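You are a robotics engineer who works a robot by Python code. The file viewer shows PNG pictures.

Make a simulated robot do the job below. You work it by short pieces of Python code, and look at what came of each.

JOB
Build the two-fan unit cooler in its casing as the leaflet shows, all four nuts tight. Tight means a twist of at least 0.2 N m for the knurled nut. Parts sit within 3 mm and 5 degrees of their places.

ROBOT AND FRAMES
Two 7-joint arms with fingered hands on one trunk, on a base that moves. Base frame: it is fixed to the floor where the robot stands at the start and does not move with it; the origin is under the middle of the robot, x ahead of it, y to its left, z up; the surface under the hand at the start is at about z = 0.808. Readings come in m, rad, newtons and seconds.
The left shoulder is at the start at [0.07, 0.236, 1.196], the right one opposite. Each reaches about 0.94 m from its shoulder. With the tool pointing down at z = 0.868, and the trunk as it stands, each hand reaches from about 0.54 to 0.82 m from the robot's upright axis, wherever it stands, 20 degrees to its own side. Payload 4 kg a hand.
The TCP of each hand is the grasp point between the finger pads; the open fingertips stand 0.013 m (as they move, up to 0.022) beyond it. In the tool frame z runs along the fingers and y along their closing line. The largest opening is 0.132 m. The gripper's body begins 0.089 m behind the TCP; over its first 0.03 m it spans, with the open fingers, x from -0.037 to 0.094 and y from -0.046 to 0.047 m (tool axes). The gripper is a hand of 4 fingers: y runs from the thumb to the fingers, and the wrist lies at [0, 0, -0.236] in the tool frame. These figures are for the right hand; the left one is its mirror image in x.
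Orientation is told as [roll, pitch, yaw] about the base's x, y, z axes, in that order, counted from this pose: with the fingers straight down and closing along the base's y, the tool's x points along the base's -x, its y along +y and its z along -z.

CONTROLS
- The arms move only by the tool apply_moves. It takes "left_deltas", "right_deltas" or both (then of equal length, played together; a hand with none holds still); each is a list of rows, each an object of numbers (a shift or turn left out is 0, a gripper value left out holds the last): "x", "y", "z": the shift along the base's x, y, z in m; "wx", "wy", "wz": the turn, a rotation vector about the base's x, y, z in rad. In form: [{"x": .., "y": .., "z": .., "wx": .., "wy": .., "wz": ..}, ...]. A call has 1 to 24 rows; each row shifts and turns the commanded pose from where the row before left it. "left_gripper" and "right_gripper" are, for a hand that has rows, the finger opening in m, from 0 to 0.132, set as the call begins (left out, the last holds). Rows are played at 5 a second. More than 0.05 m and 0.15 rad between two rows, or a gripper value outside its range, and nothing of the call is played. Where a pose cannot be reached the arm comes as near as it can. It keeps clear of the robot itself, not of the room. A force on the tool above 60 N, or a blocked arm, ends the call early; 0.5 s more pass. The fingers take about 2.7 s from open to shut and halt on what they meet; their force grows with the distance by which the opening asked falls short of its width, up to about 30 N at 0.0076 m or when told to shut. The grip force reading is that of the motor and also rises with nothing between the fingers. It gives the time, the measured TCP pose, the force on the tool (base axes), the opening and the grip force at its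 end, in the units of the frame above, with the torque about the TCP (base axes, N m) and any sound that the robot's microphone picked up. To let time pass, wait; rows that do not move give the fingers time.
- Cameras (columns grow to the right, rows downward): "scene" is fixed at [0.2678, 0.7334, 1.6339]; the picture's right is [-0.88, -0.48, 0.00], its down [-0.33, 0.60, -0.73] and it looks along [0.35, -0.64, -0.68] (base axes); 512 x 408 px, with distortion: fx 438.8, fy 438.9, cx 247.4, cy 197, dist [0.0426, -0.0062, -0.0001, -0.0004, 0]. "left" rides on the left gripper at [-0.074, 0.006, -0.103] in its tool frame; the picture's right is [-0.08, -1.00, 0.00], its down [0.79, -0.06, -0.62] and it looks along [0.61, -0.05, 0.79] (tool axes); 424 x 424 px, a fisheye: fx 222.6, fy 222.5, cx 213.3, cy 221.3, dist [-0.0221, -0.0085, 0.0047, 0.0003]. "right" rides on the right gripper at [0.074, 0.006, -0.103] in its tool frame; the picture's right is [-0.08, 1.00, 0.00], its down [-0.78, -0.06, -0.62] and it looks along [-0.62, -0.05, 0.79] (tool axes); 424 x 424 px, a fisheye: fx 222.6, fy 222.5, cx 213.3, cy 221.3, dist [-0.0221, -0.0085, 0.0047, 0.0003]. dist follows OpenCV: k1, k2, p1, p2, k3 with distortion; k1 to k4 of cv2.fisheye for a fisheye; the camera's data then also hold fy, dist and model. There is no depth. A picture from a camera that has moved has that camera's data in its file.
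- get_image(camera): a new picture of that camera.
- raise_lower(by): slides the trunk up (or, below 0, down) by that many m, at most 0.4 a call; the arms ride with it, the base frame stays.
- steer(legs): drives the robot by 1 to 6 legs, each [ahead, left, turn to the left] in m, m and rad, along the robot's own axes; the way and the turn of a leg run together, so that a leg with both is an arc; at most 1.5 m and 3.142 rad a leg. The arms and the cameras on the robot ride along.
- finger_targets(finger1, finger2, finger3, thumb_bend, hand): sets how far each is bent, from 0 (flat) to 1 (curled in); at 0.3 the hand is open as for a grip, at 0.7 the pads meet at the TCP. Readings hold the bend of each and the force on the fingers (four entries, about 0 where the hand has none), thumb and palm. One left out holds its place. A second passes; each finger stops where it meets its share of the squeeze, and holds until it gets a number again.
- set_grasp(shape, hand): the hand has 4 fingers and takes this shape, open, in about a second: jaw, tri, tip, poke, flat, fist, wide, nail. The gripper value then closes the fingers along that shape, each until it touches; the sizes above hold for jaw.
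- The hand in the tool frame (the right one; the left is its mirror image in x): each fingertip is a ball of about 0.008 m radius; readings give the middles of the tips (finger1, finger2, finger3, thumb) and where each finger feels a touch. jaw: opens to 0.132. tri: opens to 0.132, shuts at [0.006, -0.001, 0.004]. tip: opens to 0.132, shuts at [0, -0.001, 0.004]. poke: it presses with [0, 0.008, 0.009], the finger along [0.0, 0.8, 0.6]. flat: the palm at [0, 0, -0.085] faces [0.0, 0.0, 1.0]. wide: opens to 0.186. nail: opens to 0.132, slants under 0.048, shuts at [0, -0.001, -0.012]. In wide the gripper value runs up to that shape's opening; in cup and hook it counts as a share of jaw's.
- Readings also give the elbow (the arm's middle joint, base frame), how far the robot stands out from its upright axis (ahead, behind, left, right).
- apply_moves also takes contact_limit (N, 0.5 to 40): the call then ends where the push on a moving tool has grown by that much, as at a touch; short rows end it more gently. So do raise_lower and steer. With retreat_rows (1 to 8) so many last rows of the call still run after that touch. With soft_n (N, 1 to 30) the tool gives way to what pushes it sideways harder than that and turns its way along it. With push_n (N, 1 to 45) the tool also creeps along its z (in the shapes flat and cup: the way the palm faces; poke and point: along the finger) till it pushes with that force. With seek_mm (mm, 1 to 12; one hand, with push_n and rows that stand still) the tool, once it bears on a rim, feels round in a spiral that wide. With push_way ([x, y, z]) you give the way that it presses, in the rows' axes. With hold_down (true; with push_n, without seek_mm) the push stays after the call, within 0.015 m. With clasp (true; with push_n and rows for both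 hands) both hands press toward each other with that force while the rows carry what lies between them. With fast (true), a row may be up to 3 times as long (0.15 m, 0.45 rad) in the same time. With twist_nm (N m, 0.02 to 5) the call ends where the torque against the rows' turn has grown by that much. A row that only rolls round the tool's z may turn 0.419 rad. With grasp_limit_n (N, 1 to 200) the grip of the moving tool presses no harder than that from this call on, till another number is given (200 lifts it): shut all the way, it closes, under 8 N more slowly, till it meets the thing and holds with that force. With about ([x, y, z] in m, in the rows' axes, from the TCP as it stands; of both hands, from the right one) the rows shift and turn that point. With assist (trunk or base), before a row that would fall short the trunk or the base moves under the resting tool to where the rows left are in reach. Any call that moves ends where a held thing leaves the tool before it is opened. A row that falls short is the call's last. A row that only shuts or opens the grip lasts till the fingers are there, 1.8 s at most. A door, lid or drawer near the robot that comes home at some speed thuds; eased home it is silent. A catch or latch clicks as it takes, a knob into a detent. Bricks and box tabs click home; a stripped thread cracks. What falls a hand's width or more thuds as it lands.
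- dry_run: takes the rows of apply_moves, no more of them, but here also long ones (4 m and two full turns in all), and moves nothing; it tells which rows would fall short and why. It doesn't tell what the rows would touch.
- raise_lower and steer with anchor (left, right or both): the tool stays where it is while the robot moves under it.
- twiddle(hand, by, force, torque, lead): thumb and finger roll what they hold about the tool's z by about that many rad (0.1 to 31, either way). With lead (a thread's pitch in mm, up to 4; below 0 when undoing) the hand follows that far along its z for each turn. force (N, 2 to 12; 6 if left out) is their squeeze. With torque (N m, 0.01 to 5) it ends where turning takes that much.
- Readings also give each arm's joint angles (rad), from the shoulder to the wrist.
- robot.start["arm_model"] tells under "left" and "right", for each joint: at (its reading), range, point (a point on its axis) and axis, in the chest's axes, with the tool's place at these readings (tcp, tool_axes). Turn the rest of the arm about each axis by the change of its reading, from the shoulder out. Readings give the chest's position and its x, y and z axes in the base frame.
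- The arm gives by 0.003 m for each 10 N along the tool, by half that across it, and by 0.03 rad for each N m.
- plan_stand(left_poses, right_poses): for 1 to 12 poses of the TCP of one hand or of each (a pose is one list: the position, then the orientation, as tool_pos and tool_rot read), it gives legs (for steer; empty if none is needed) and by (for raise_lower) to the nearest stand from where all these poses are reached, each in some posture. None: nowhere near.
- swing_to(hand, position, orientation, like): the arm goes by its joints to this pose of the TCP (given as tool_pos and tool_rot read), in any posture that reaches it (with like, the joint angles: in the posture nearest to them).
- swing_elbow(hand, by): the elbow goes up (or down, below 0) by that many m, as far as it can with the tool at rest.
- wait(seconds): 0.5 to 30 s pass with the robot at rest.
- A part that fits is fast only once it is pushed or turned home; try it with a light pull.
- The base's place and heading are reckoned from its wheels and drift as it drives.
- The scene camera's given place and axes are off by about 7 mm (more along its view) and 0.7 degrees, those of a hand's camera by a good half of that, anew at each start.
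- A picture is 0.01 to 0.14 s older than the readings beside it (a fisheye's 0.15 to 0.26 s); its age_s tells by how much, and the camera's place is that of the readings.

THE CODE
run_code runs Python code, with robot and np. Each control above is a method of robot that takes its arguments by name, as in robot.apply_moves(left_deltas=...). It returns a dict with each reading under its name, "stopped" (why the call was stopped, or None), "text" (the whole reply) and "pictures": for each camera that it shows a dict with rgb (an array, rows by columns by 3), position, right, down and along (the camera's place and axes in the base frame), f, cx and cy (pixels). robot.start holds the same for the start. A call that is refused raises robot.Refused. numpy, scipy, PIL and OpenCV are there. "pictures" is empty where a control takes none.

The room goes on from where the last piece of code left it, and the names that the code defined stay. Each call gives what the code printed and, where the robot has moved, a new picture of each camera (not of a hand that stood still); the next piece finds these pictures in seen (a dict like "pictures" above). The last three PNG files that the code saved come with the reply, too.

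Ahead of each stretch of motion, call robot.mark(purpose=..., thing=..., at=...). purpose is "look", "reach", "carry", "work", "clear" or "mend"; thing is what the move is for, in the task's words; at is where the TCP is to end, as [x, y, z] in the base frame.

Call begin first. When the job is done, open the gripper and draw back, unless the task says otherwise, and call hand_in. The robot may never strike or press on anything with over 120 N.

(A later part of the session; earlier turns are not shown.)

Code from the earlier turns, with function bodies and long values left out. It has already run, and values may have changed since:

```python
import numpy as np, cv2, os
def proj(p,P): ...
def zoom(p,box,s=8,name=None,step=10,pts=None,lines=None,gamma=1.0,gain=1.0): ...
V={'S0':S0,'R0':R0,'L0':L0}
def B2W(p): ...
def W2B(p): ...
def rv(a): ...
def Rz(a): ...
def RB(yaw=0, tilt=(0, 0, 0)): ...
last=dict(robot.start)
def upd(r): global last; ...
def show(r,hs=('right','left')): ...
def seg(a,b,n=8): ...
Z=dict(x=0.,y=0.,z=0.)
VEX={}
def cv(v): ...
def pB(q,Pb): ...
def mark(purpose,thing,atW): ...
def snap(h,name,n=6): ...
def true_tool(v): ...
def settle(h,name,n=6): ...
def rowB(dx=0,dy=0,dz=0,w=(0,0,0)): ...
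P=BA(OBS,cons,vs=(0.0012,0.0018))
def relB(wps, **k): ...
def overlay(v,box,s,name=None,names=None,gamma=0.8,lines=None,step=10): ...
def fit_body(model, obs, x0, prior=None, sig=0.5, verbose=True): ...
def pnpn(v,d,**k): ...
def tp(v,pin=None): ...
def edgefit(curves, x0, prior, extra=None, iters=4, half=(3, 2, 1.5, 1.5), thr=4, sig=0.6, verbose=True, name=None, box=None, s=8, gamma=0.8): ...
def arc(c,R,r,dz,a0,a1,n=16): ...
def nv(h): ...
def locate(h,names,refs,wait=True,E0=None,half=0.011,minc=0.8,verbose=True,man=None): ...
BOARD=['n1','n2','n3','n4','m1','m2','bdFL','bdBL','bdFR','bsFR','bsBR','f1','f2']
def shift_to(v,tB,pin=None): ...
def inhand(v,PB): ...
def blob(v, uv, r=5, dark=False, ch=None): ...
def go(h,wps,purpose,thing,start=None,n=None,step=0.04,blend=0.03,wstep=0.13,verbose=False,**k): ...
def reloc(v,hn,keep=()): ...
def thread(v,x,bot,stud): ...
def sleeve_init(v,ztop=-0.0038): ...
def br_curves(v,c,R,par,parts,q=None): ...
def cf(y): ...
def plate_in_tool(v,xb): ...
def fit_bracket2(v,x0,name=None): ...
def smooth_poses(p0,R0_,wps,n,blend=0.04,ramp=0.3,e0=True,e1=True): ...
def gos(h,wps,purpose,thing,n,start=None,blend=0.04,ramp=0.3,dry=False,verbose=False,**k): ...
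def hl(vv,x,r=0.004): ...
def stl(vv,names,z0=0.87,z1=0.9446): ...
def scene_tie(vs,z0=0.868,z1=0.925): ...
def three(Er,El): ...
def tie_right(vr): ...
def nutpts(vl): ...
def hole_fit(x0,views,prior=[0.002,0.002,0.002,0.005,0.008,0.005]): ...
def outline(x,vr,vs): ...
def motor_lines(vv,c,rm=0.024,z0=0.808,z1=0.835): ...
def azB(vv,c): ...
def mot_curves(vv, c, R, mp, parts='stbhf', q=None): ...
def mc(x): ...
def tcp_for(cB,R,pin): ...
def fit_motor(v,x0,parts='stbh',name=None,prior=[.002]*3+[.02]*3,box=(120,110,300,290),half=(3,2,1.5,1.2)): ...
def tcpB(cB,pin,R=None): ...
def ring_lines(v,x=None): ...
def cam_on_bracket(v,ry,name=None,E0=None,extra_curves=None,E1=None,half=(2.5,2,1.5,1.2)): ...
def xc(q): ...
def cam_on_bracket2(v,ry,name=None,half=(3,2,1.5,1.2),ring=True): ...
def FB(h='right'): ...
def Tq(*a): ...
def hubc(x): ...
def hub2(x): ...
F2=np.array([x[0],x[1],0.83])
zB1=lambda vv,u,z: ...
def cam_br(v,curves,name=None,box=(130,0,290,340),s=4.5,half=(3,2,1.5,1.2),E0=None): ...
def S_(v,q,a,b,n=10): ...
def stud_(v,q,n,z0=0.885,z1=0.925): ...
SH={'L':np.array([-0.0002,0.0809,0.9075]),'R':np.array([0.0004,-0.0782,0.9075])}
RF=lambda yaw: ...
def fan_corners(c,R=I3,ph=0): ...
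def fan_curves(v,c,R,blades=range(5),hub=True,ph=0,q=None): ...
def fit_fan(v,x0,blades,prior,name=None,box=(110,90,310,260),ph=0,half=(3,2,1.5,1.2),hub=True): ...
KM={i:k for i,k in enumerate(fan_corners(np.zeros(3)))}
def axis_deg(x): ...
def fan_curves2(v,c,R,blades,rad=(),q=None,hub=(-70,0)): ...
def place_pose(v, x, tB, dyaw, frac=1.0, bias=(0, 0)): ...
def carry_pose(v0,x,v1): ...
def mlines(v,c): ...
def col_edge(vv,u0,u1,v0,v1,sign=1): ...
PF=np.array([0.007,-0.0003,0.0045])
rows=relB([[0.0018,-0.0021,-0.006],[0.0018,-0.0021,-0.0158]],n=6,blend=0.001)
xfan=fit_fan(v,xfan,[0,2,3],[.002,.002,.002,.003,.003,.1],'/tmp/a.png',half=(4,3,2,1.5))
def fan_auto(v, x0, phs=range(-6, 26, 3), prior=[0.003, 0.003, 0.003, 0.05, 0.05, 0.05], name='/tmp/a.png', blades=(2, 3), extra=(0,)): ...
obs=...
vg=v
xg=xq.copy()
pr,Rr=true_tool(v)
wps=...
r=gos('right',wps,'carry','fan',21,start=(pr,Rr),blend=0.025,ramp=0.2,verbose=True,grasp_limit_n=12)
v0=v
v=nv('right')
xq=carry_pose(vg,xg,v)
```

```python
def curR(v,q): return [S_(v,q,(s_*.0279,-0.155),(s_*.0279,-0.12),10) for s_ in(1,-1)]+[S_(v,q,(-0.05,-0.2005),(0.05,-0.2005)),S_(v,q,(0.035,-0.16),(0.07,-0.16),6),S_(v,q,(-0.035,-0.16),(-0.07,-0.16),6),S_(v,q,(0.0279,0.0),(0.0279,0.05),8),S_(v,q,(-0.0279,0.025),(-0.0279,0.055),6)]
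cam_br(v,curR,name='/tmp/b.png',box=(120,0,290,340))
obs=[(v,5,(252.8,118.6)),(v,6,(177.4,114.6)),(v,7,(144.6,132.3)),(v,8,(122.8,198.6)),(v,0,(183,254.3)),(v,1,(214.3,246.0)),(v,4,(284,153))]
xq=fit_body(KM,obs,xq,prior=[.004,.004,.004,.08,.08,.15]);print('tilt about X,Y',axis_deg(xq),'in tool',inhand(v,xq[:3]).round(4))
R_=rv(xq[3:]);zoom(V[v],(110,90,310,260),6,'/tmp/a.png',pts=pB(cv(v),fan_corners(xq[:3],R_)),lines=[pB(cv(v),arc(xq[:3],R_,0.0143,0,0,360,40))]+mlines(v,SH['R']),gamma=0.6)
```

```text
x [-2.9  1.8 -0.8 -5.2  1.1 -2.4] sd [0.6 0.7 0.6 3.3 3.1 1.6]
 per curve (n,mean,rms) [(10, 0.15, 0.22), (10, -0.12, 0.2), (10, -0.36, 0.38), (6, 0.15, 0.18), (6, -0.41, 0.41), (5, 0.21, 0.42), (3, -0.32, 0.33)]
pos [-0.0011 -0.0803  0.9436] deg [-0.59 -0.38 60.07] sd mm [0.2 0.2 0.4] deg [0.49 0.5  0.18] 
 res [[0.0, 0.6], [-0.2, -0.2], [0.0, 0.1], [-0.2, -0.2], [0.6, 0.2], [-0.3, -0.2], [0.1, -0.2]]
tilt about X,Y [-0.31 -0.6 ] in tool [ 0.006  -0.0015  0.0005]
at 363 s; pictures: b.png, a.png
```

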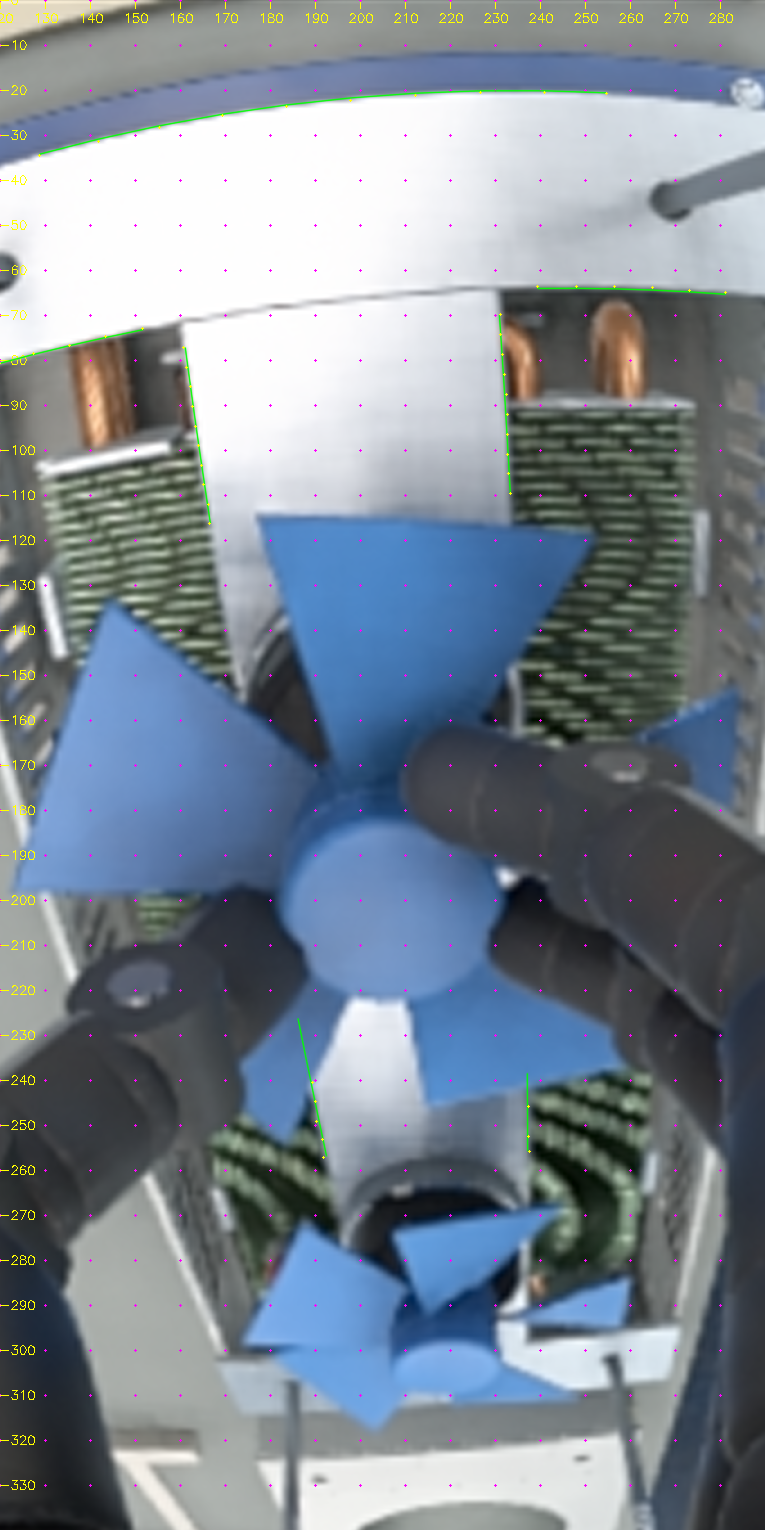

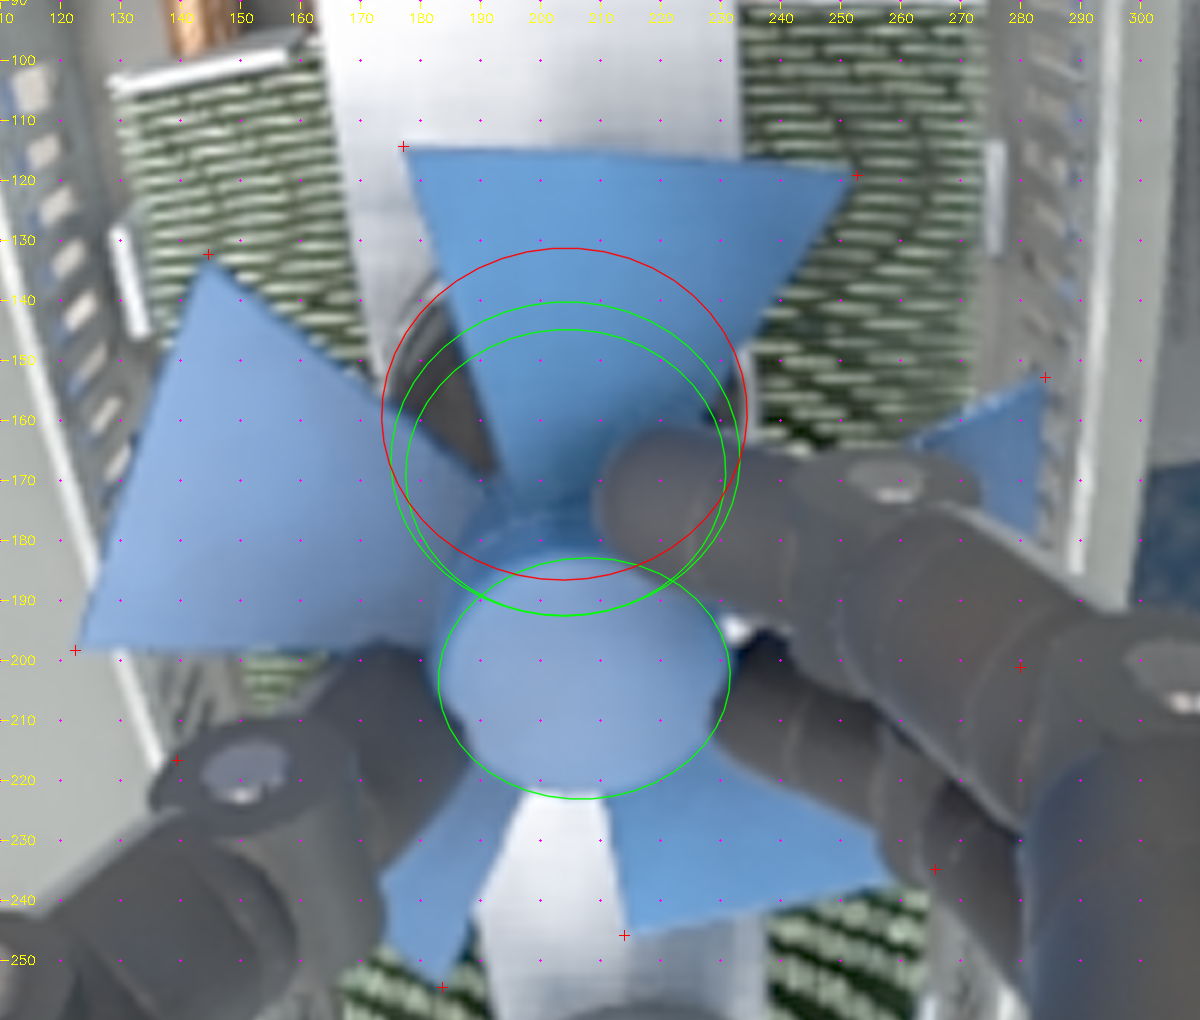

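```python
pr,Rr=true_tool(v);vg=v;xg=xq.copy()
wA=place_pose(v,xq,[0.0001,-0.0788,0.937],0,1,(0,-0.4));wB=place_pose(v,xq,[0.0001,-0.0788,0.922],0,1,(0,-0.4))
r=go('right',[wA,wB],'carry','fan',start=(pr,Rr),n=7,step=0.003,wstep=0.02,blend=0.001,contact_limit=2.5)
mark('work','fan',true_tool(v)[0]-[0,0,0.025])
r=upd(robot.apply_moves(right_deltas=[Z]*3,push_n=12,seek_mm=3,push_way=[0,0,-1]));show(r,('right',))
v0=v;v=nv('right');settle('right',v);show(last,('right',));VEX[v]=VEX[v0].copy()
cam_br(v,curR)
xq=carry_pose(vg,xg,v);print(xq.round(4),axis_deg(xq),FB())
R_=rv(xq[3:]);zoom(V[v],(110,90,310,260),6,'/tmp/a.png',pts=pB(cv(v),fan_corners(xq[:3],R_)),lines=[pB(cv(v),arc(xq[:3],R_,0.0143,0,0,360,40))],gamma=0.7)
```

```text
(7, np.float64(0.0037), np.float64(0.004))
t 364.5 stopped: stopped in row 5 (right hand): the force on the tool changed by as much as was asked; the commanded pose now lies on the row's line, as far along as the tool got
  right B [ 0.0015 -0.0704  0.9338] rpyB [ 2.84 -1.72 89.96] F [0.1, 1.1, 0.4] T [-0.02, 0.04, -0.01] open 0.0191 gf 9.5
     q [1.847, 0.536, -2.033, 2.059, -1.15, 0.11, 0.019] bend [0.69, 0.64, 0.14, 0.62] ff [4.3, 4.7, 0.0, 0.1, 8.2, 0.1]
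  | right_touch: [[0.0173, 0.0059, 0.0057], [0.002, 0.0117, 0.0052], -, [0.0018, -0.0151, 0.0049]] | right joints allow a turn about the tool's z of: [2.967, -3.142] | stopped in row 5 (right hand): the force on the tool changed by as much as was asked; the commanded pose now lies on the row's line, as far along as the tool got
t 372.2 stopped: stopped in row 3 (right hand): it sank and bears again, or is held from two sides; the commanded pose is now the measured one
  right B [ 0.0012 -0.0728  0.9197] rpyB [ 1.93  0.26 89.93] F [-1.5, -1.2, 3.3] T [-0.02, 0.04, 0.0] open 0.0191 gf 12.2
     q [1.812, 0.508, -2.04, 2.047, -1.168, 0.063, 0.033] bend [0.69, 0.65, 0.14, 0.62] ff [6.6, 6.9, 0.0, 0.0, 10.6, 0.1]
  | left_mean force: [-0.07, 0.02, 0.06] | right_mean force: [0.08, -0.66, 4.55] | right_touch: [[0.0189, 0.0062, 0.0056], [0.0028, 0.0117, 0.0046], -, [0.0022, -0.015, 0.0042]] | right joints allow a turn about the tool's z of: [2.967, -3.142] | the right tool went since the first touch: [-0.0016, -0.0017, -0.0136] | heard: snap | stopped in row 3 (right hand): it sank and bears again, or is held from two sides; the commanded pose is now the measured one
t 372.7 stopped: None
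  right B [ 0.0012 -0.0729  0.9197] rpyB [ 1.96  0.26 89.93] F [-1.5, 0.0, 2.8] T [0.02, 0.05, 0.0] open 0.0197 gf 12.1
     q [1.812, 0.508, -2.04, 2.047, -1.166, 0.065, 0.031] bend [0.69, 0.65, 0.14, 0.62] ff [7.0, 6.9, 0.0, 0.1, 10.8, 0.0]
  | left_mean force: [-0.6, 0.05, -0.58] | right_mean force: [-1.85, -1.31, 2.88] | right_touch: [[0.0191, 0.006, 0.0045], [0.0021, 0.0122, 0.0057], -, [0.0026, -0.015, 0.0036]]
x [-3.   2.  -1.6 -7.2  2.2 -2.1] sd [0.5 0.6 0.5 3.3 3.1 1.1]
 per curve (n,mean,rms) [(10, 0.19, 0.23), (10, -0.18, 0.19), (10, -0.35, 0.37), (6, 0.26, 0.28), (6, -0.24, 0.26), (8, -0.01, 0.48), (6, -0.11, 0.39)]
[-0.0006 -0.0791  0.9171 -0.0386 -0.0045  1.0473] [-1.7  -1.27] [-1.15 -1.95  2.88]
at 373 s; pictures: scene, right, a.png
```

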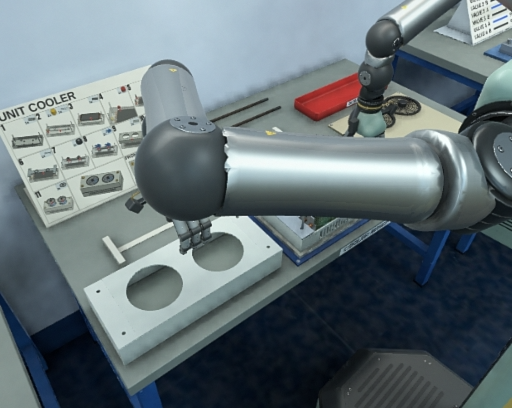

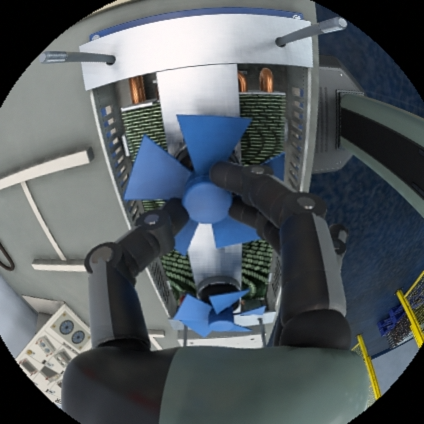

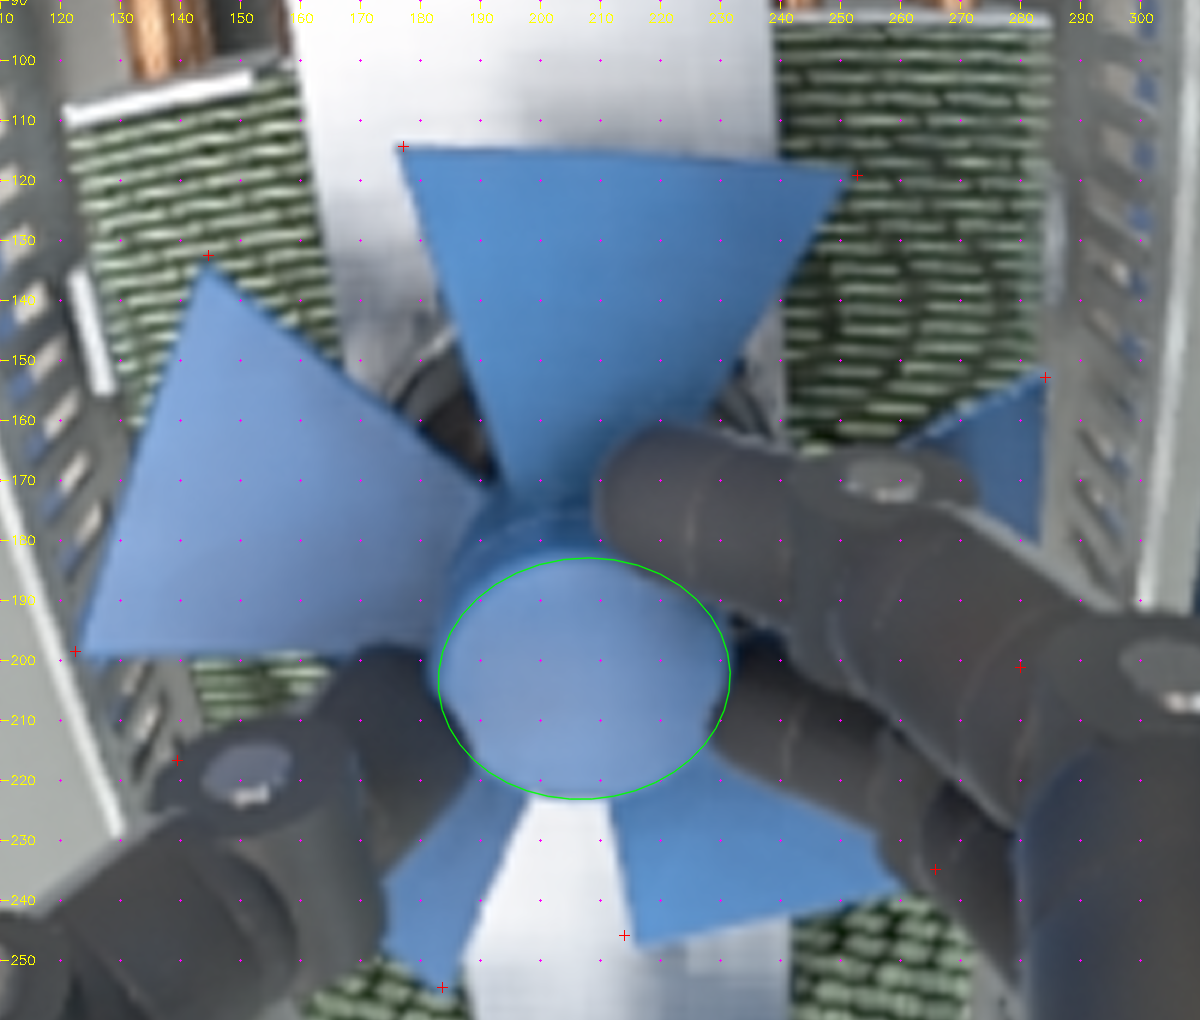

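```python
r=upd(robot.apply_moves(right_deltas=[rowB(dx=-0.0002,dy=-0.0004,dz=0.0016),rowB(dz=0.0013),Z,Z,Z]));show(r,('right',));print(FB())
vl=nv('left');snap('left',vl);print(vl)
```

```text
t 374.2 stopped: None
  right B [ 0.0014 -0.0726  0.92  ] rpyB [ 1.96  0.13 89.95] F [-0.1, 0.4, -2.3] T [0.01, -0.01, 0.0] open 0.0197 gf 8.5
     q [1.813, 0.511, -2.039, 2.053, -1.168, 0.063, 0.033] bend [0.69, 0.64, 0.14, 0.62] ff [4.3, 4.8, 0.1, 0.0, 7.3, 0.0]
  | left_mean force: [-0.22, -0.07, -0.04] | right_mean force: [-0.03, 0.01, -1.81] | right_touch: [[0.0183, 0.0057, 0.0047], [0.0019, 0.0113, 0.005], -, [0.0019, -0.0157, 0.0028]] | right joints allow a turn about the tool's z of: [2.967, -3.142]
[-0.03 -0.   -1.81]
L34
at 374 s; pictures: scene
```

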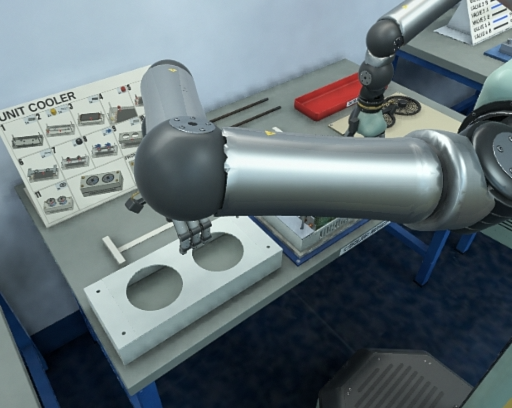

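```python
r=upd(robot.apply_moves(right_deltas=[rowB(dz=-0.0008)]))
mark('clear','fan',B2W(np.array([0.0126,-0.28,0.994])))
r=upd(robot.apply_moves(right_deltas=[Z],right_gripper=0.038));show(r,('right',))
vr=nv('right');snap('right',vr);VEX[vr]=VEX[v].copy();vfanR=vr
VEX[vl]=VEX['L17'].copy()
overlay(vl,(100,0,340,340),4.5,'/tmp/a.png',names=['chBR','chFR','chBL','ccBR','ccFR','ccBL','stBL','stFL','bsBL','bsFL','cap'])
for k in ['chBR','chFR','chBL','ccBR','ccFR','ccBL']: print(k,W2B(P[k]).round(4))
```

```text
t 376.5 stopped: None
  right B [ 0.0014 -0.0735  0.9197] rpyB [ 1.94  0.18 90.02] F [0.3, 0.4, 0.4] T [0.0, -0.05, 0.02] open 0.0329 gf 0.0
     q [1.813, 0.51, -2.039, 2.051, -1.168, 0.065, 0.031] bend [0.64, 0.63, 0.07, 0.6] ff [0.0, 1.0, 0.0, 0.0, 2.0, 0.0]
  | left_mean force: [-0.02, -0.08, -0.05] | right_mean force: [0.38, -0.85, 1.39] | right_touch: [-, [0.0008, 0.0134, 0.004], -, [-0.001, -0.018, 0.0058]] | right joints allow a turn about the tool's z of: [2.967, -3.142]
chBR [0.0655 0.2775 0.8628]
chFR [-0.0554  0.2776  0.8626]
chBL [0.065  0.6345 0.8624]
ccBR [0.0902 0.2552 0.8622]
ccFR [-0.0805  0.2552  0.8624]
ccBL [0.0899 0.657  0.863 ]
at 377 s; pictures: scene, right, a.png
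```

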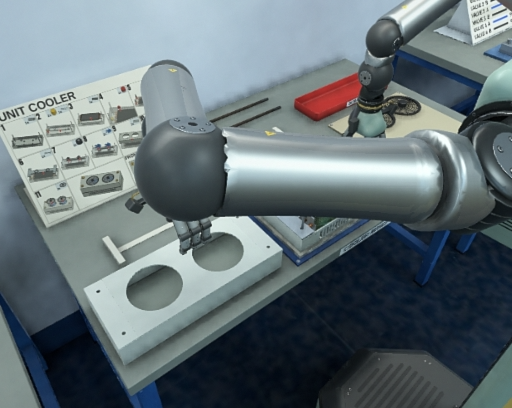

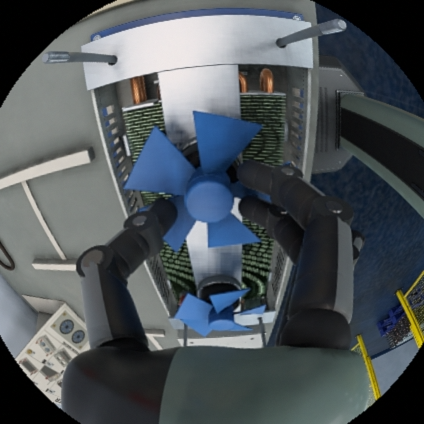

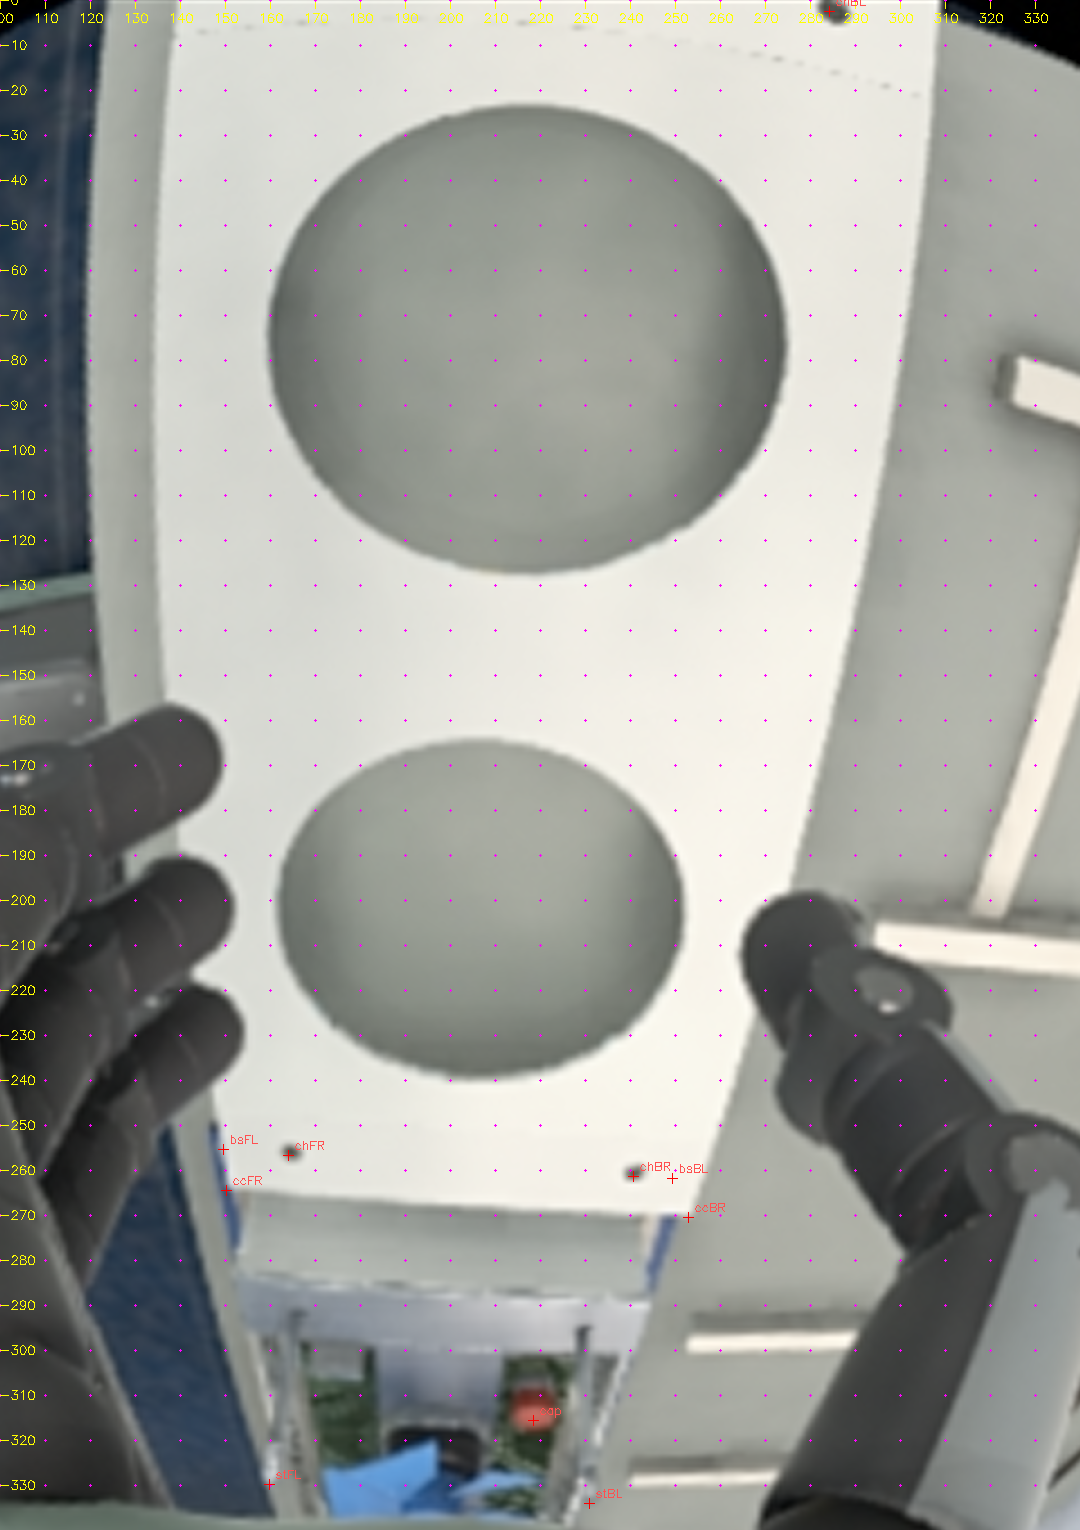

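```python
upd(robot.wait(seconds=0.5));show(last,('right',));print(last['right_fingertips'])
pnpn(vl,{n:blob(vl,proj(cv(vl),P[n])[0],3.5,True) for n in('chBR','chFR')}|{'ccBR':(252.9,270.2),'ccFR':(150.6,264.3),'chBL':(285.2,1.8),'cap':blob(vl,(218.3,315),4.5,ch=[1,-0.5,-0.5])},E0=VEX['L17']);tp(vl)
def cov_curves(v,c,R,cp,parts,q=None):
    q=cv(v) if q is None else q;hw,hl_,ry,rh=cp[:4];T_=lambda a:c+np.asarray(a,float)@R.T;o=[]
    for k in parts:
        if k[0]=='side': o.append((v,pB(q,T_(seg([k[1]*hw,k[2],0],[k[1]*hw,k[3],0],12)))))
        if k[0]=='end': o.append((v,pB(q,T_(seg([k[2],k[1]*hl_,0],[k[3],k[1]*hl_,0],12)))))
        if k[0]=='hole': o.append((v,pB(q,arc(T_([0,k[1]*ry,0]),R,rh,0,k[2],k[3],k[4] if len(k)>4 else 24))))
    return o
parts=[('side',1,-0.05,0.17),('side',-1,0.0,0.17),('end',-1,-0.07,0.07),('hole',1,0,360,40),('hole',-1,0,360,40)]
x=edgefit(lambda x:cov_curves(vl,np.array([x[0],x[1],0.8627]),Rz(x[2]),x[3:],parts),[0.005,0.456,0,0.0853,0.201,0.0805,0.058],[.003,.003,.02,.002,.002,.002,.003],name='/tmp/a.png',box={vl:(120,0,320,290)},s=4.5)
CP=x[3:].copy();xc0=np.array([x[0],x[1],0.8627,0,0,x[2]])
zoom(V['S18'],(75,195,295,375),7,'/tmp/b.png',gamma=0.9,step=0)
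```

```text
t 377.0 stopped: None
  right B [ 0.0015 -0.0731  0.9209] rpyB [ 1.84  0.13 89.96] F [2.5, -0.9, 3.0] T [-0.01, 0.01, 0.0] open 0.0373 gf 0.1
     q [1.815, 0.51, -2.039, 2.049, -1.168, 0.063, 0.031] bend [0.6, 0.6, 0.04, 0.58] ff [1.8, 2.7, 0.0, 0.0, 0.6, 0.1]
  | left_mean force: [0.05, -0.14, 0.1] | right_mean force: [1.64, -1.15, 2.05] | right_touch: [[0.0184, 0.0291, 0.0111], [0.0056, 0.0232, 0.0137], -, [-0.006, -0.0332, 0.0147]]
[[0.0226, 0.0252, 0.0052], [-0.0004, 0.0237, 0.0049], [-0.0231, 0.0978, -0.0089], [-0.0002, -0.0312, 0.0044]]
L34 pnp [ 0.1 -0.3  0.4  2.1 -0.3  2.9] sd [0.8 0.9 0.7 2.7 2.6 1.2] res [[0.1, 0.2], [-0.4, 0.0], [0.4, -0.3], [-0.0, -0.4], [-0.1, 0.2], [0.0, 0.8]]
L34 pinch B [0.0049 0.4566 0.9826] rpy [ 0.1  -0.04 90.09]
x [  5.1 456.1  -0.1  85.3 200.4  79.9  58.1] sd [0.1 0.1 1.2 0.1 0.5 0.1 0.1]
 per curve (n,mean,rms) [(12, 0.07, 0.15), (12, 0.07, 0.13), (12, -0.01, 0.21), (40, 0.05, 0.18), (40, -0.09, 0.24)]
at 377 s; pictures: scene, right, a.png, b.png
```

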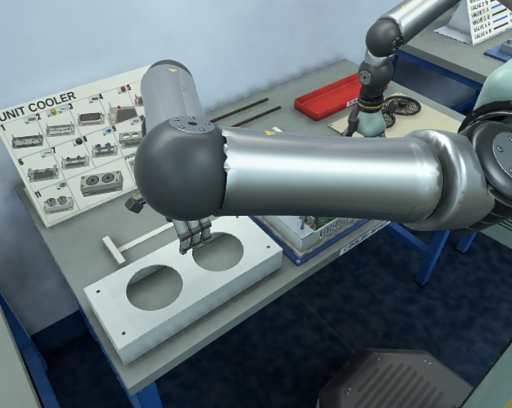

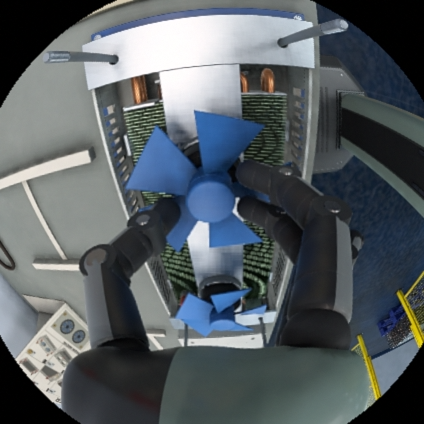

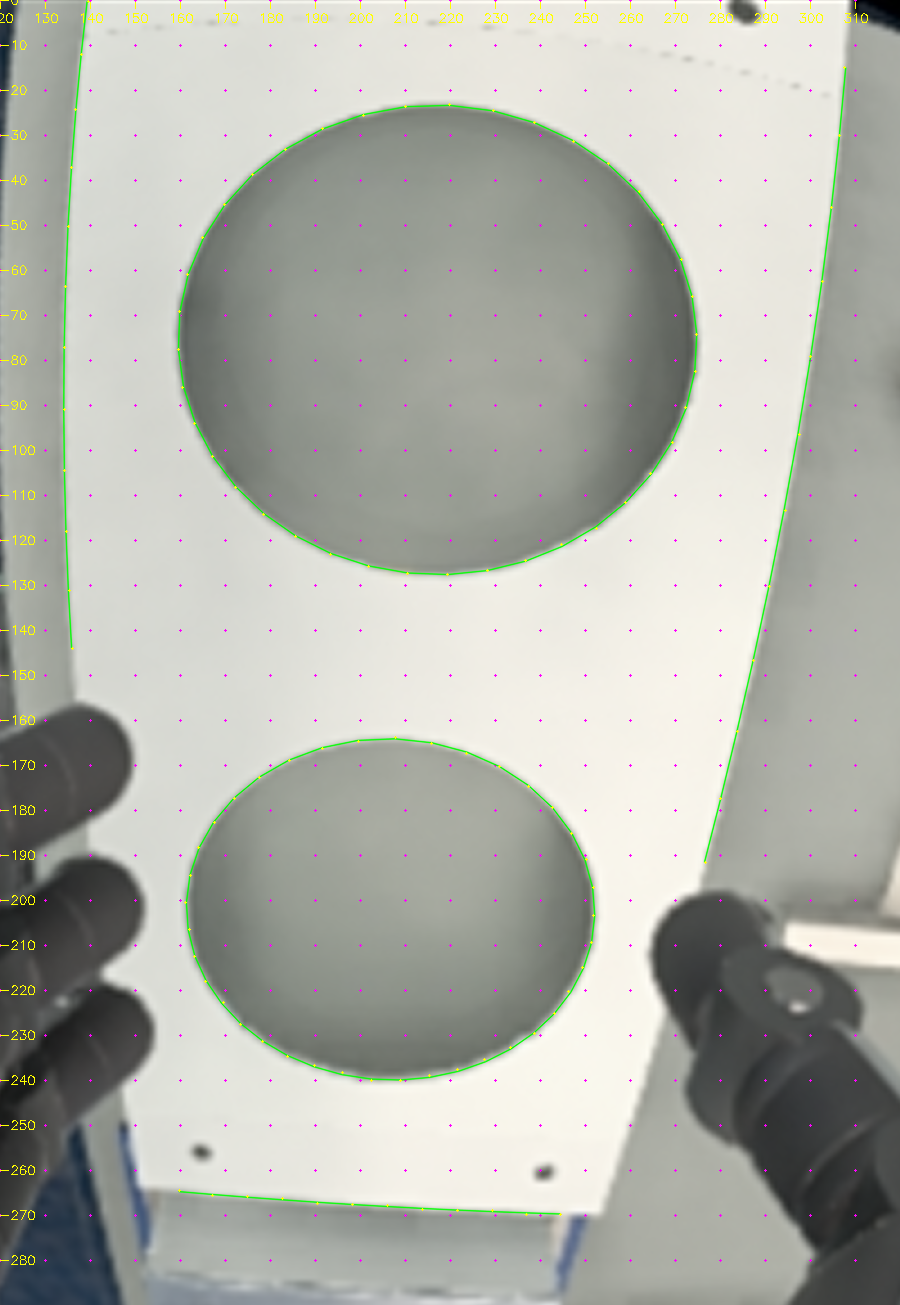

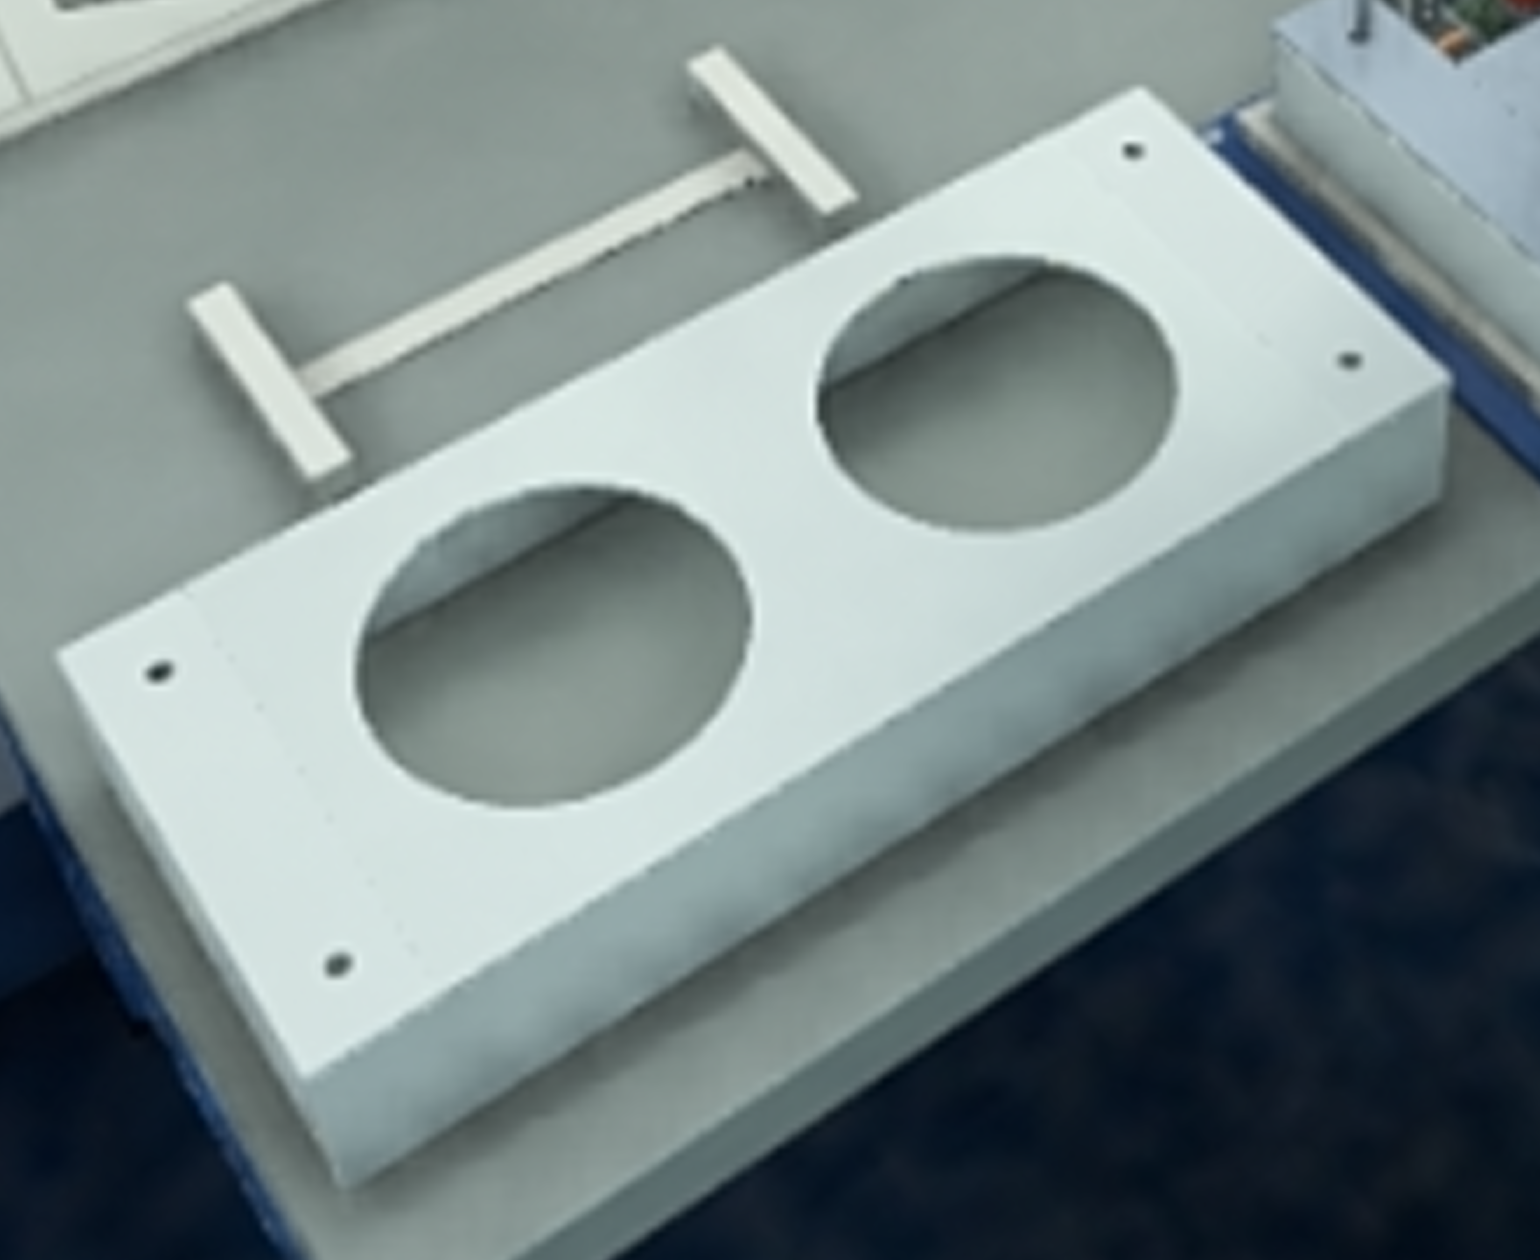

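```python
pr,Rr=true_tool(vr)
wps=[(pr+[0,0,0.04],Rr),(B2W(np.array([0.0,-0.13,0.99])),RB(90)),(B2W(np.array([0.0,-0.285,0.99])),RB(90))]
r=gos('right',wps,'clear','fan',12,start=(pr,Rr),blend=0.025,ramp=0.3,right_gripper=0.038)
mark('reach','cover',B2W(np.array([0.005,0.456,0.84])))
r=upd(robot.set_grasp(shape='wide',hand='left'));show(r,('left',));print(last['left_fingertips'])
vl=nv('left');settle('left',vl);VEX[vl]=VEX['L34'].copy();vs=nv('scene');snap('scene',vs)
v=locate('right',BOARD,refs=('R67','R36','R44','R51','R54','R61'),E0=VEX['R67'],wait=False);vobs=v
zoom(V[vs],(150,190,260,280),10,'/tmp/a.png');zoom(V[vl],(0,100,424,380),4,'/tmp/b.png',step=20,gamma=0.7);zoom(V[v],(130,150,330,350),7,'/tmp/c.png',gamma=0.8)
```

```text
(12, np.float64(0.0276), np.float64(0.015))
t 380.5 stopped: None
  right B [ 0.0021 -0.283   0.9919] rpyB [ 0.32 -0.58 90.09] F [-0.4, -0.3, 0.2] T [-0.02, 0.01, -0.01] open 0.0386 gf 0.0
     q [2.101, 1.161, -2.122, 2.203, -1.395, 0.136, -0.469] bend [0.58, 0.58, 0.01, 0.58] ff [0.1, 0.0, 0.0, 0.1, 0.0, 0.0]
  | right joints allow a turn about the tool's z of: [3.491, -2.443]
t 381.4 stopped: None
  left B [0.0046 0.4548 0.9877] rpyB [ 0.15  0.05 89.95] F [0.9, 0.2, -0.3] T [-0.03, 0.03, 0.0] open 0.1834 gf 0.1
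     q [2.094, 1.072, -2.218, 1.819, -1.339, 0.192, -0.988] bend [0.05, 0.03, 0.04, 0.31] ff [0.1, 0.0, 0.1, 0.0, 0.0, 0.0]
[[-0.0232, 0.0999, -0.0113], [0.0002, 0.1006, -0.0117], [0.023, 0.1009, -0.0126], [0.0004, -0.0978, -0.0126]]
R98 pnp [-3.5  1.6  0.3 -3.2  0.2 -3.8] sd [0.8 0.8 0.8 2.7 2.5 1.8] res [[0.3, 0.0], [-0.2, 0.1], [-0.6, -0.8], [-0.1, 0.4], [0.2, 0.4], [0.2, -0.3]]
  used ['n1', 'n2', 'n4', 'bdFL', 'bdBL', 'bsBR']
R98 pinch B [-0.0003 -0.2839  0.9876] rpy [ 0.24 -0.42 89.87]
at 382 s; pictures: scene, right, left, a.png, b.png, c.png
```

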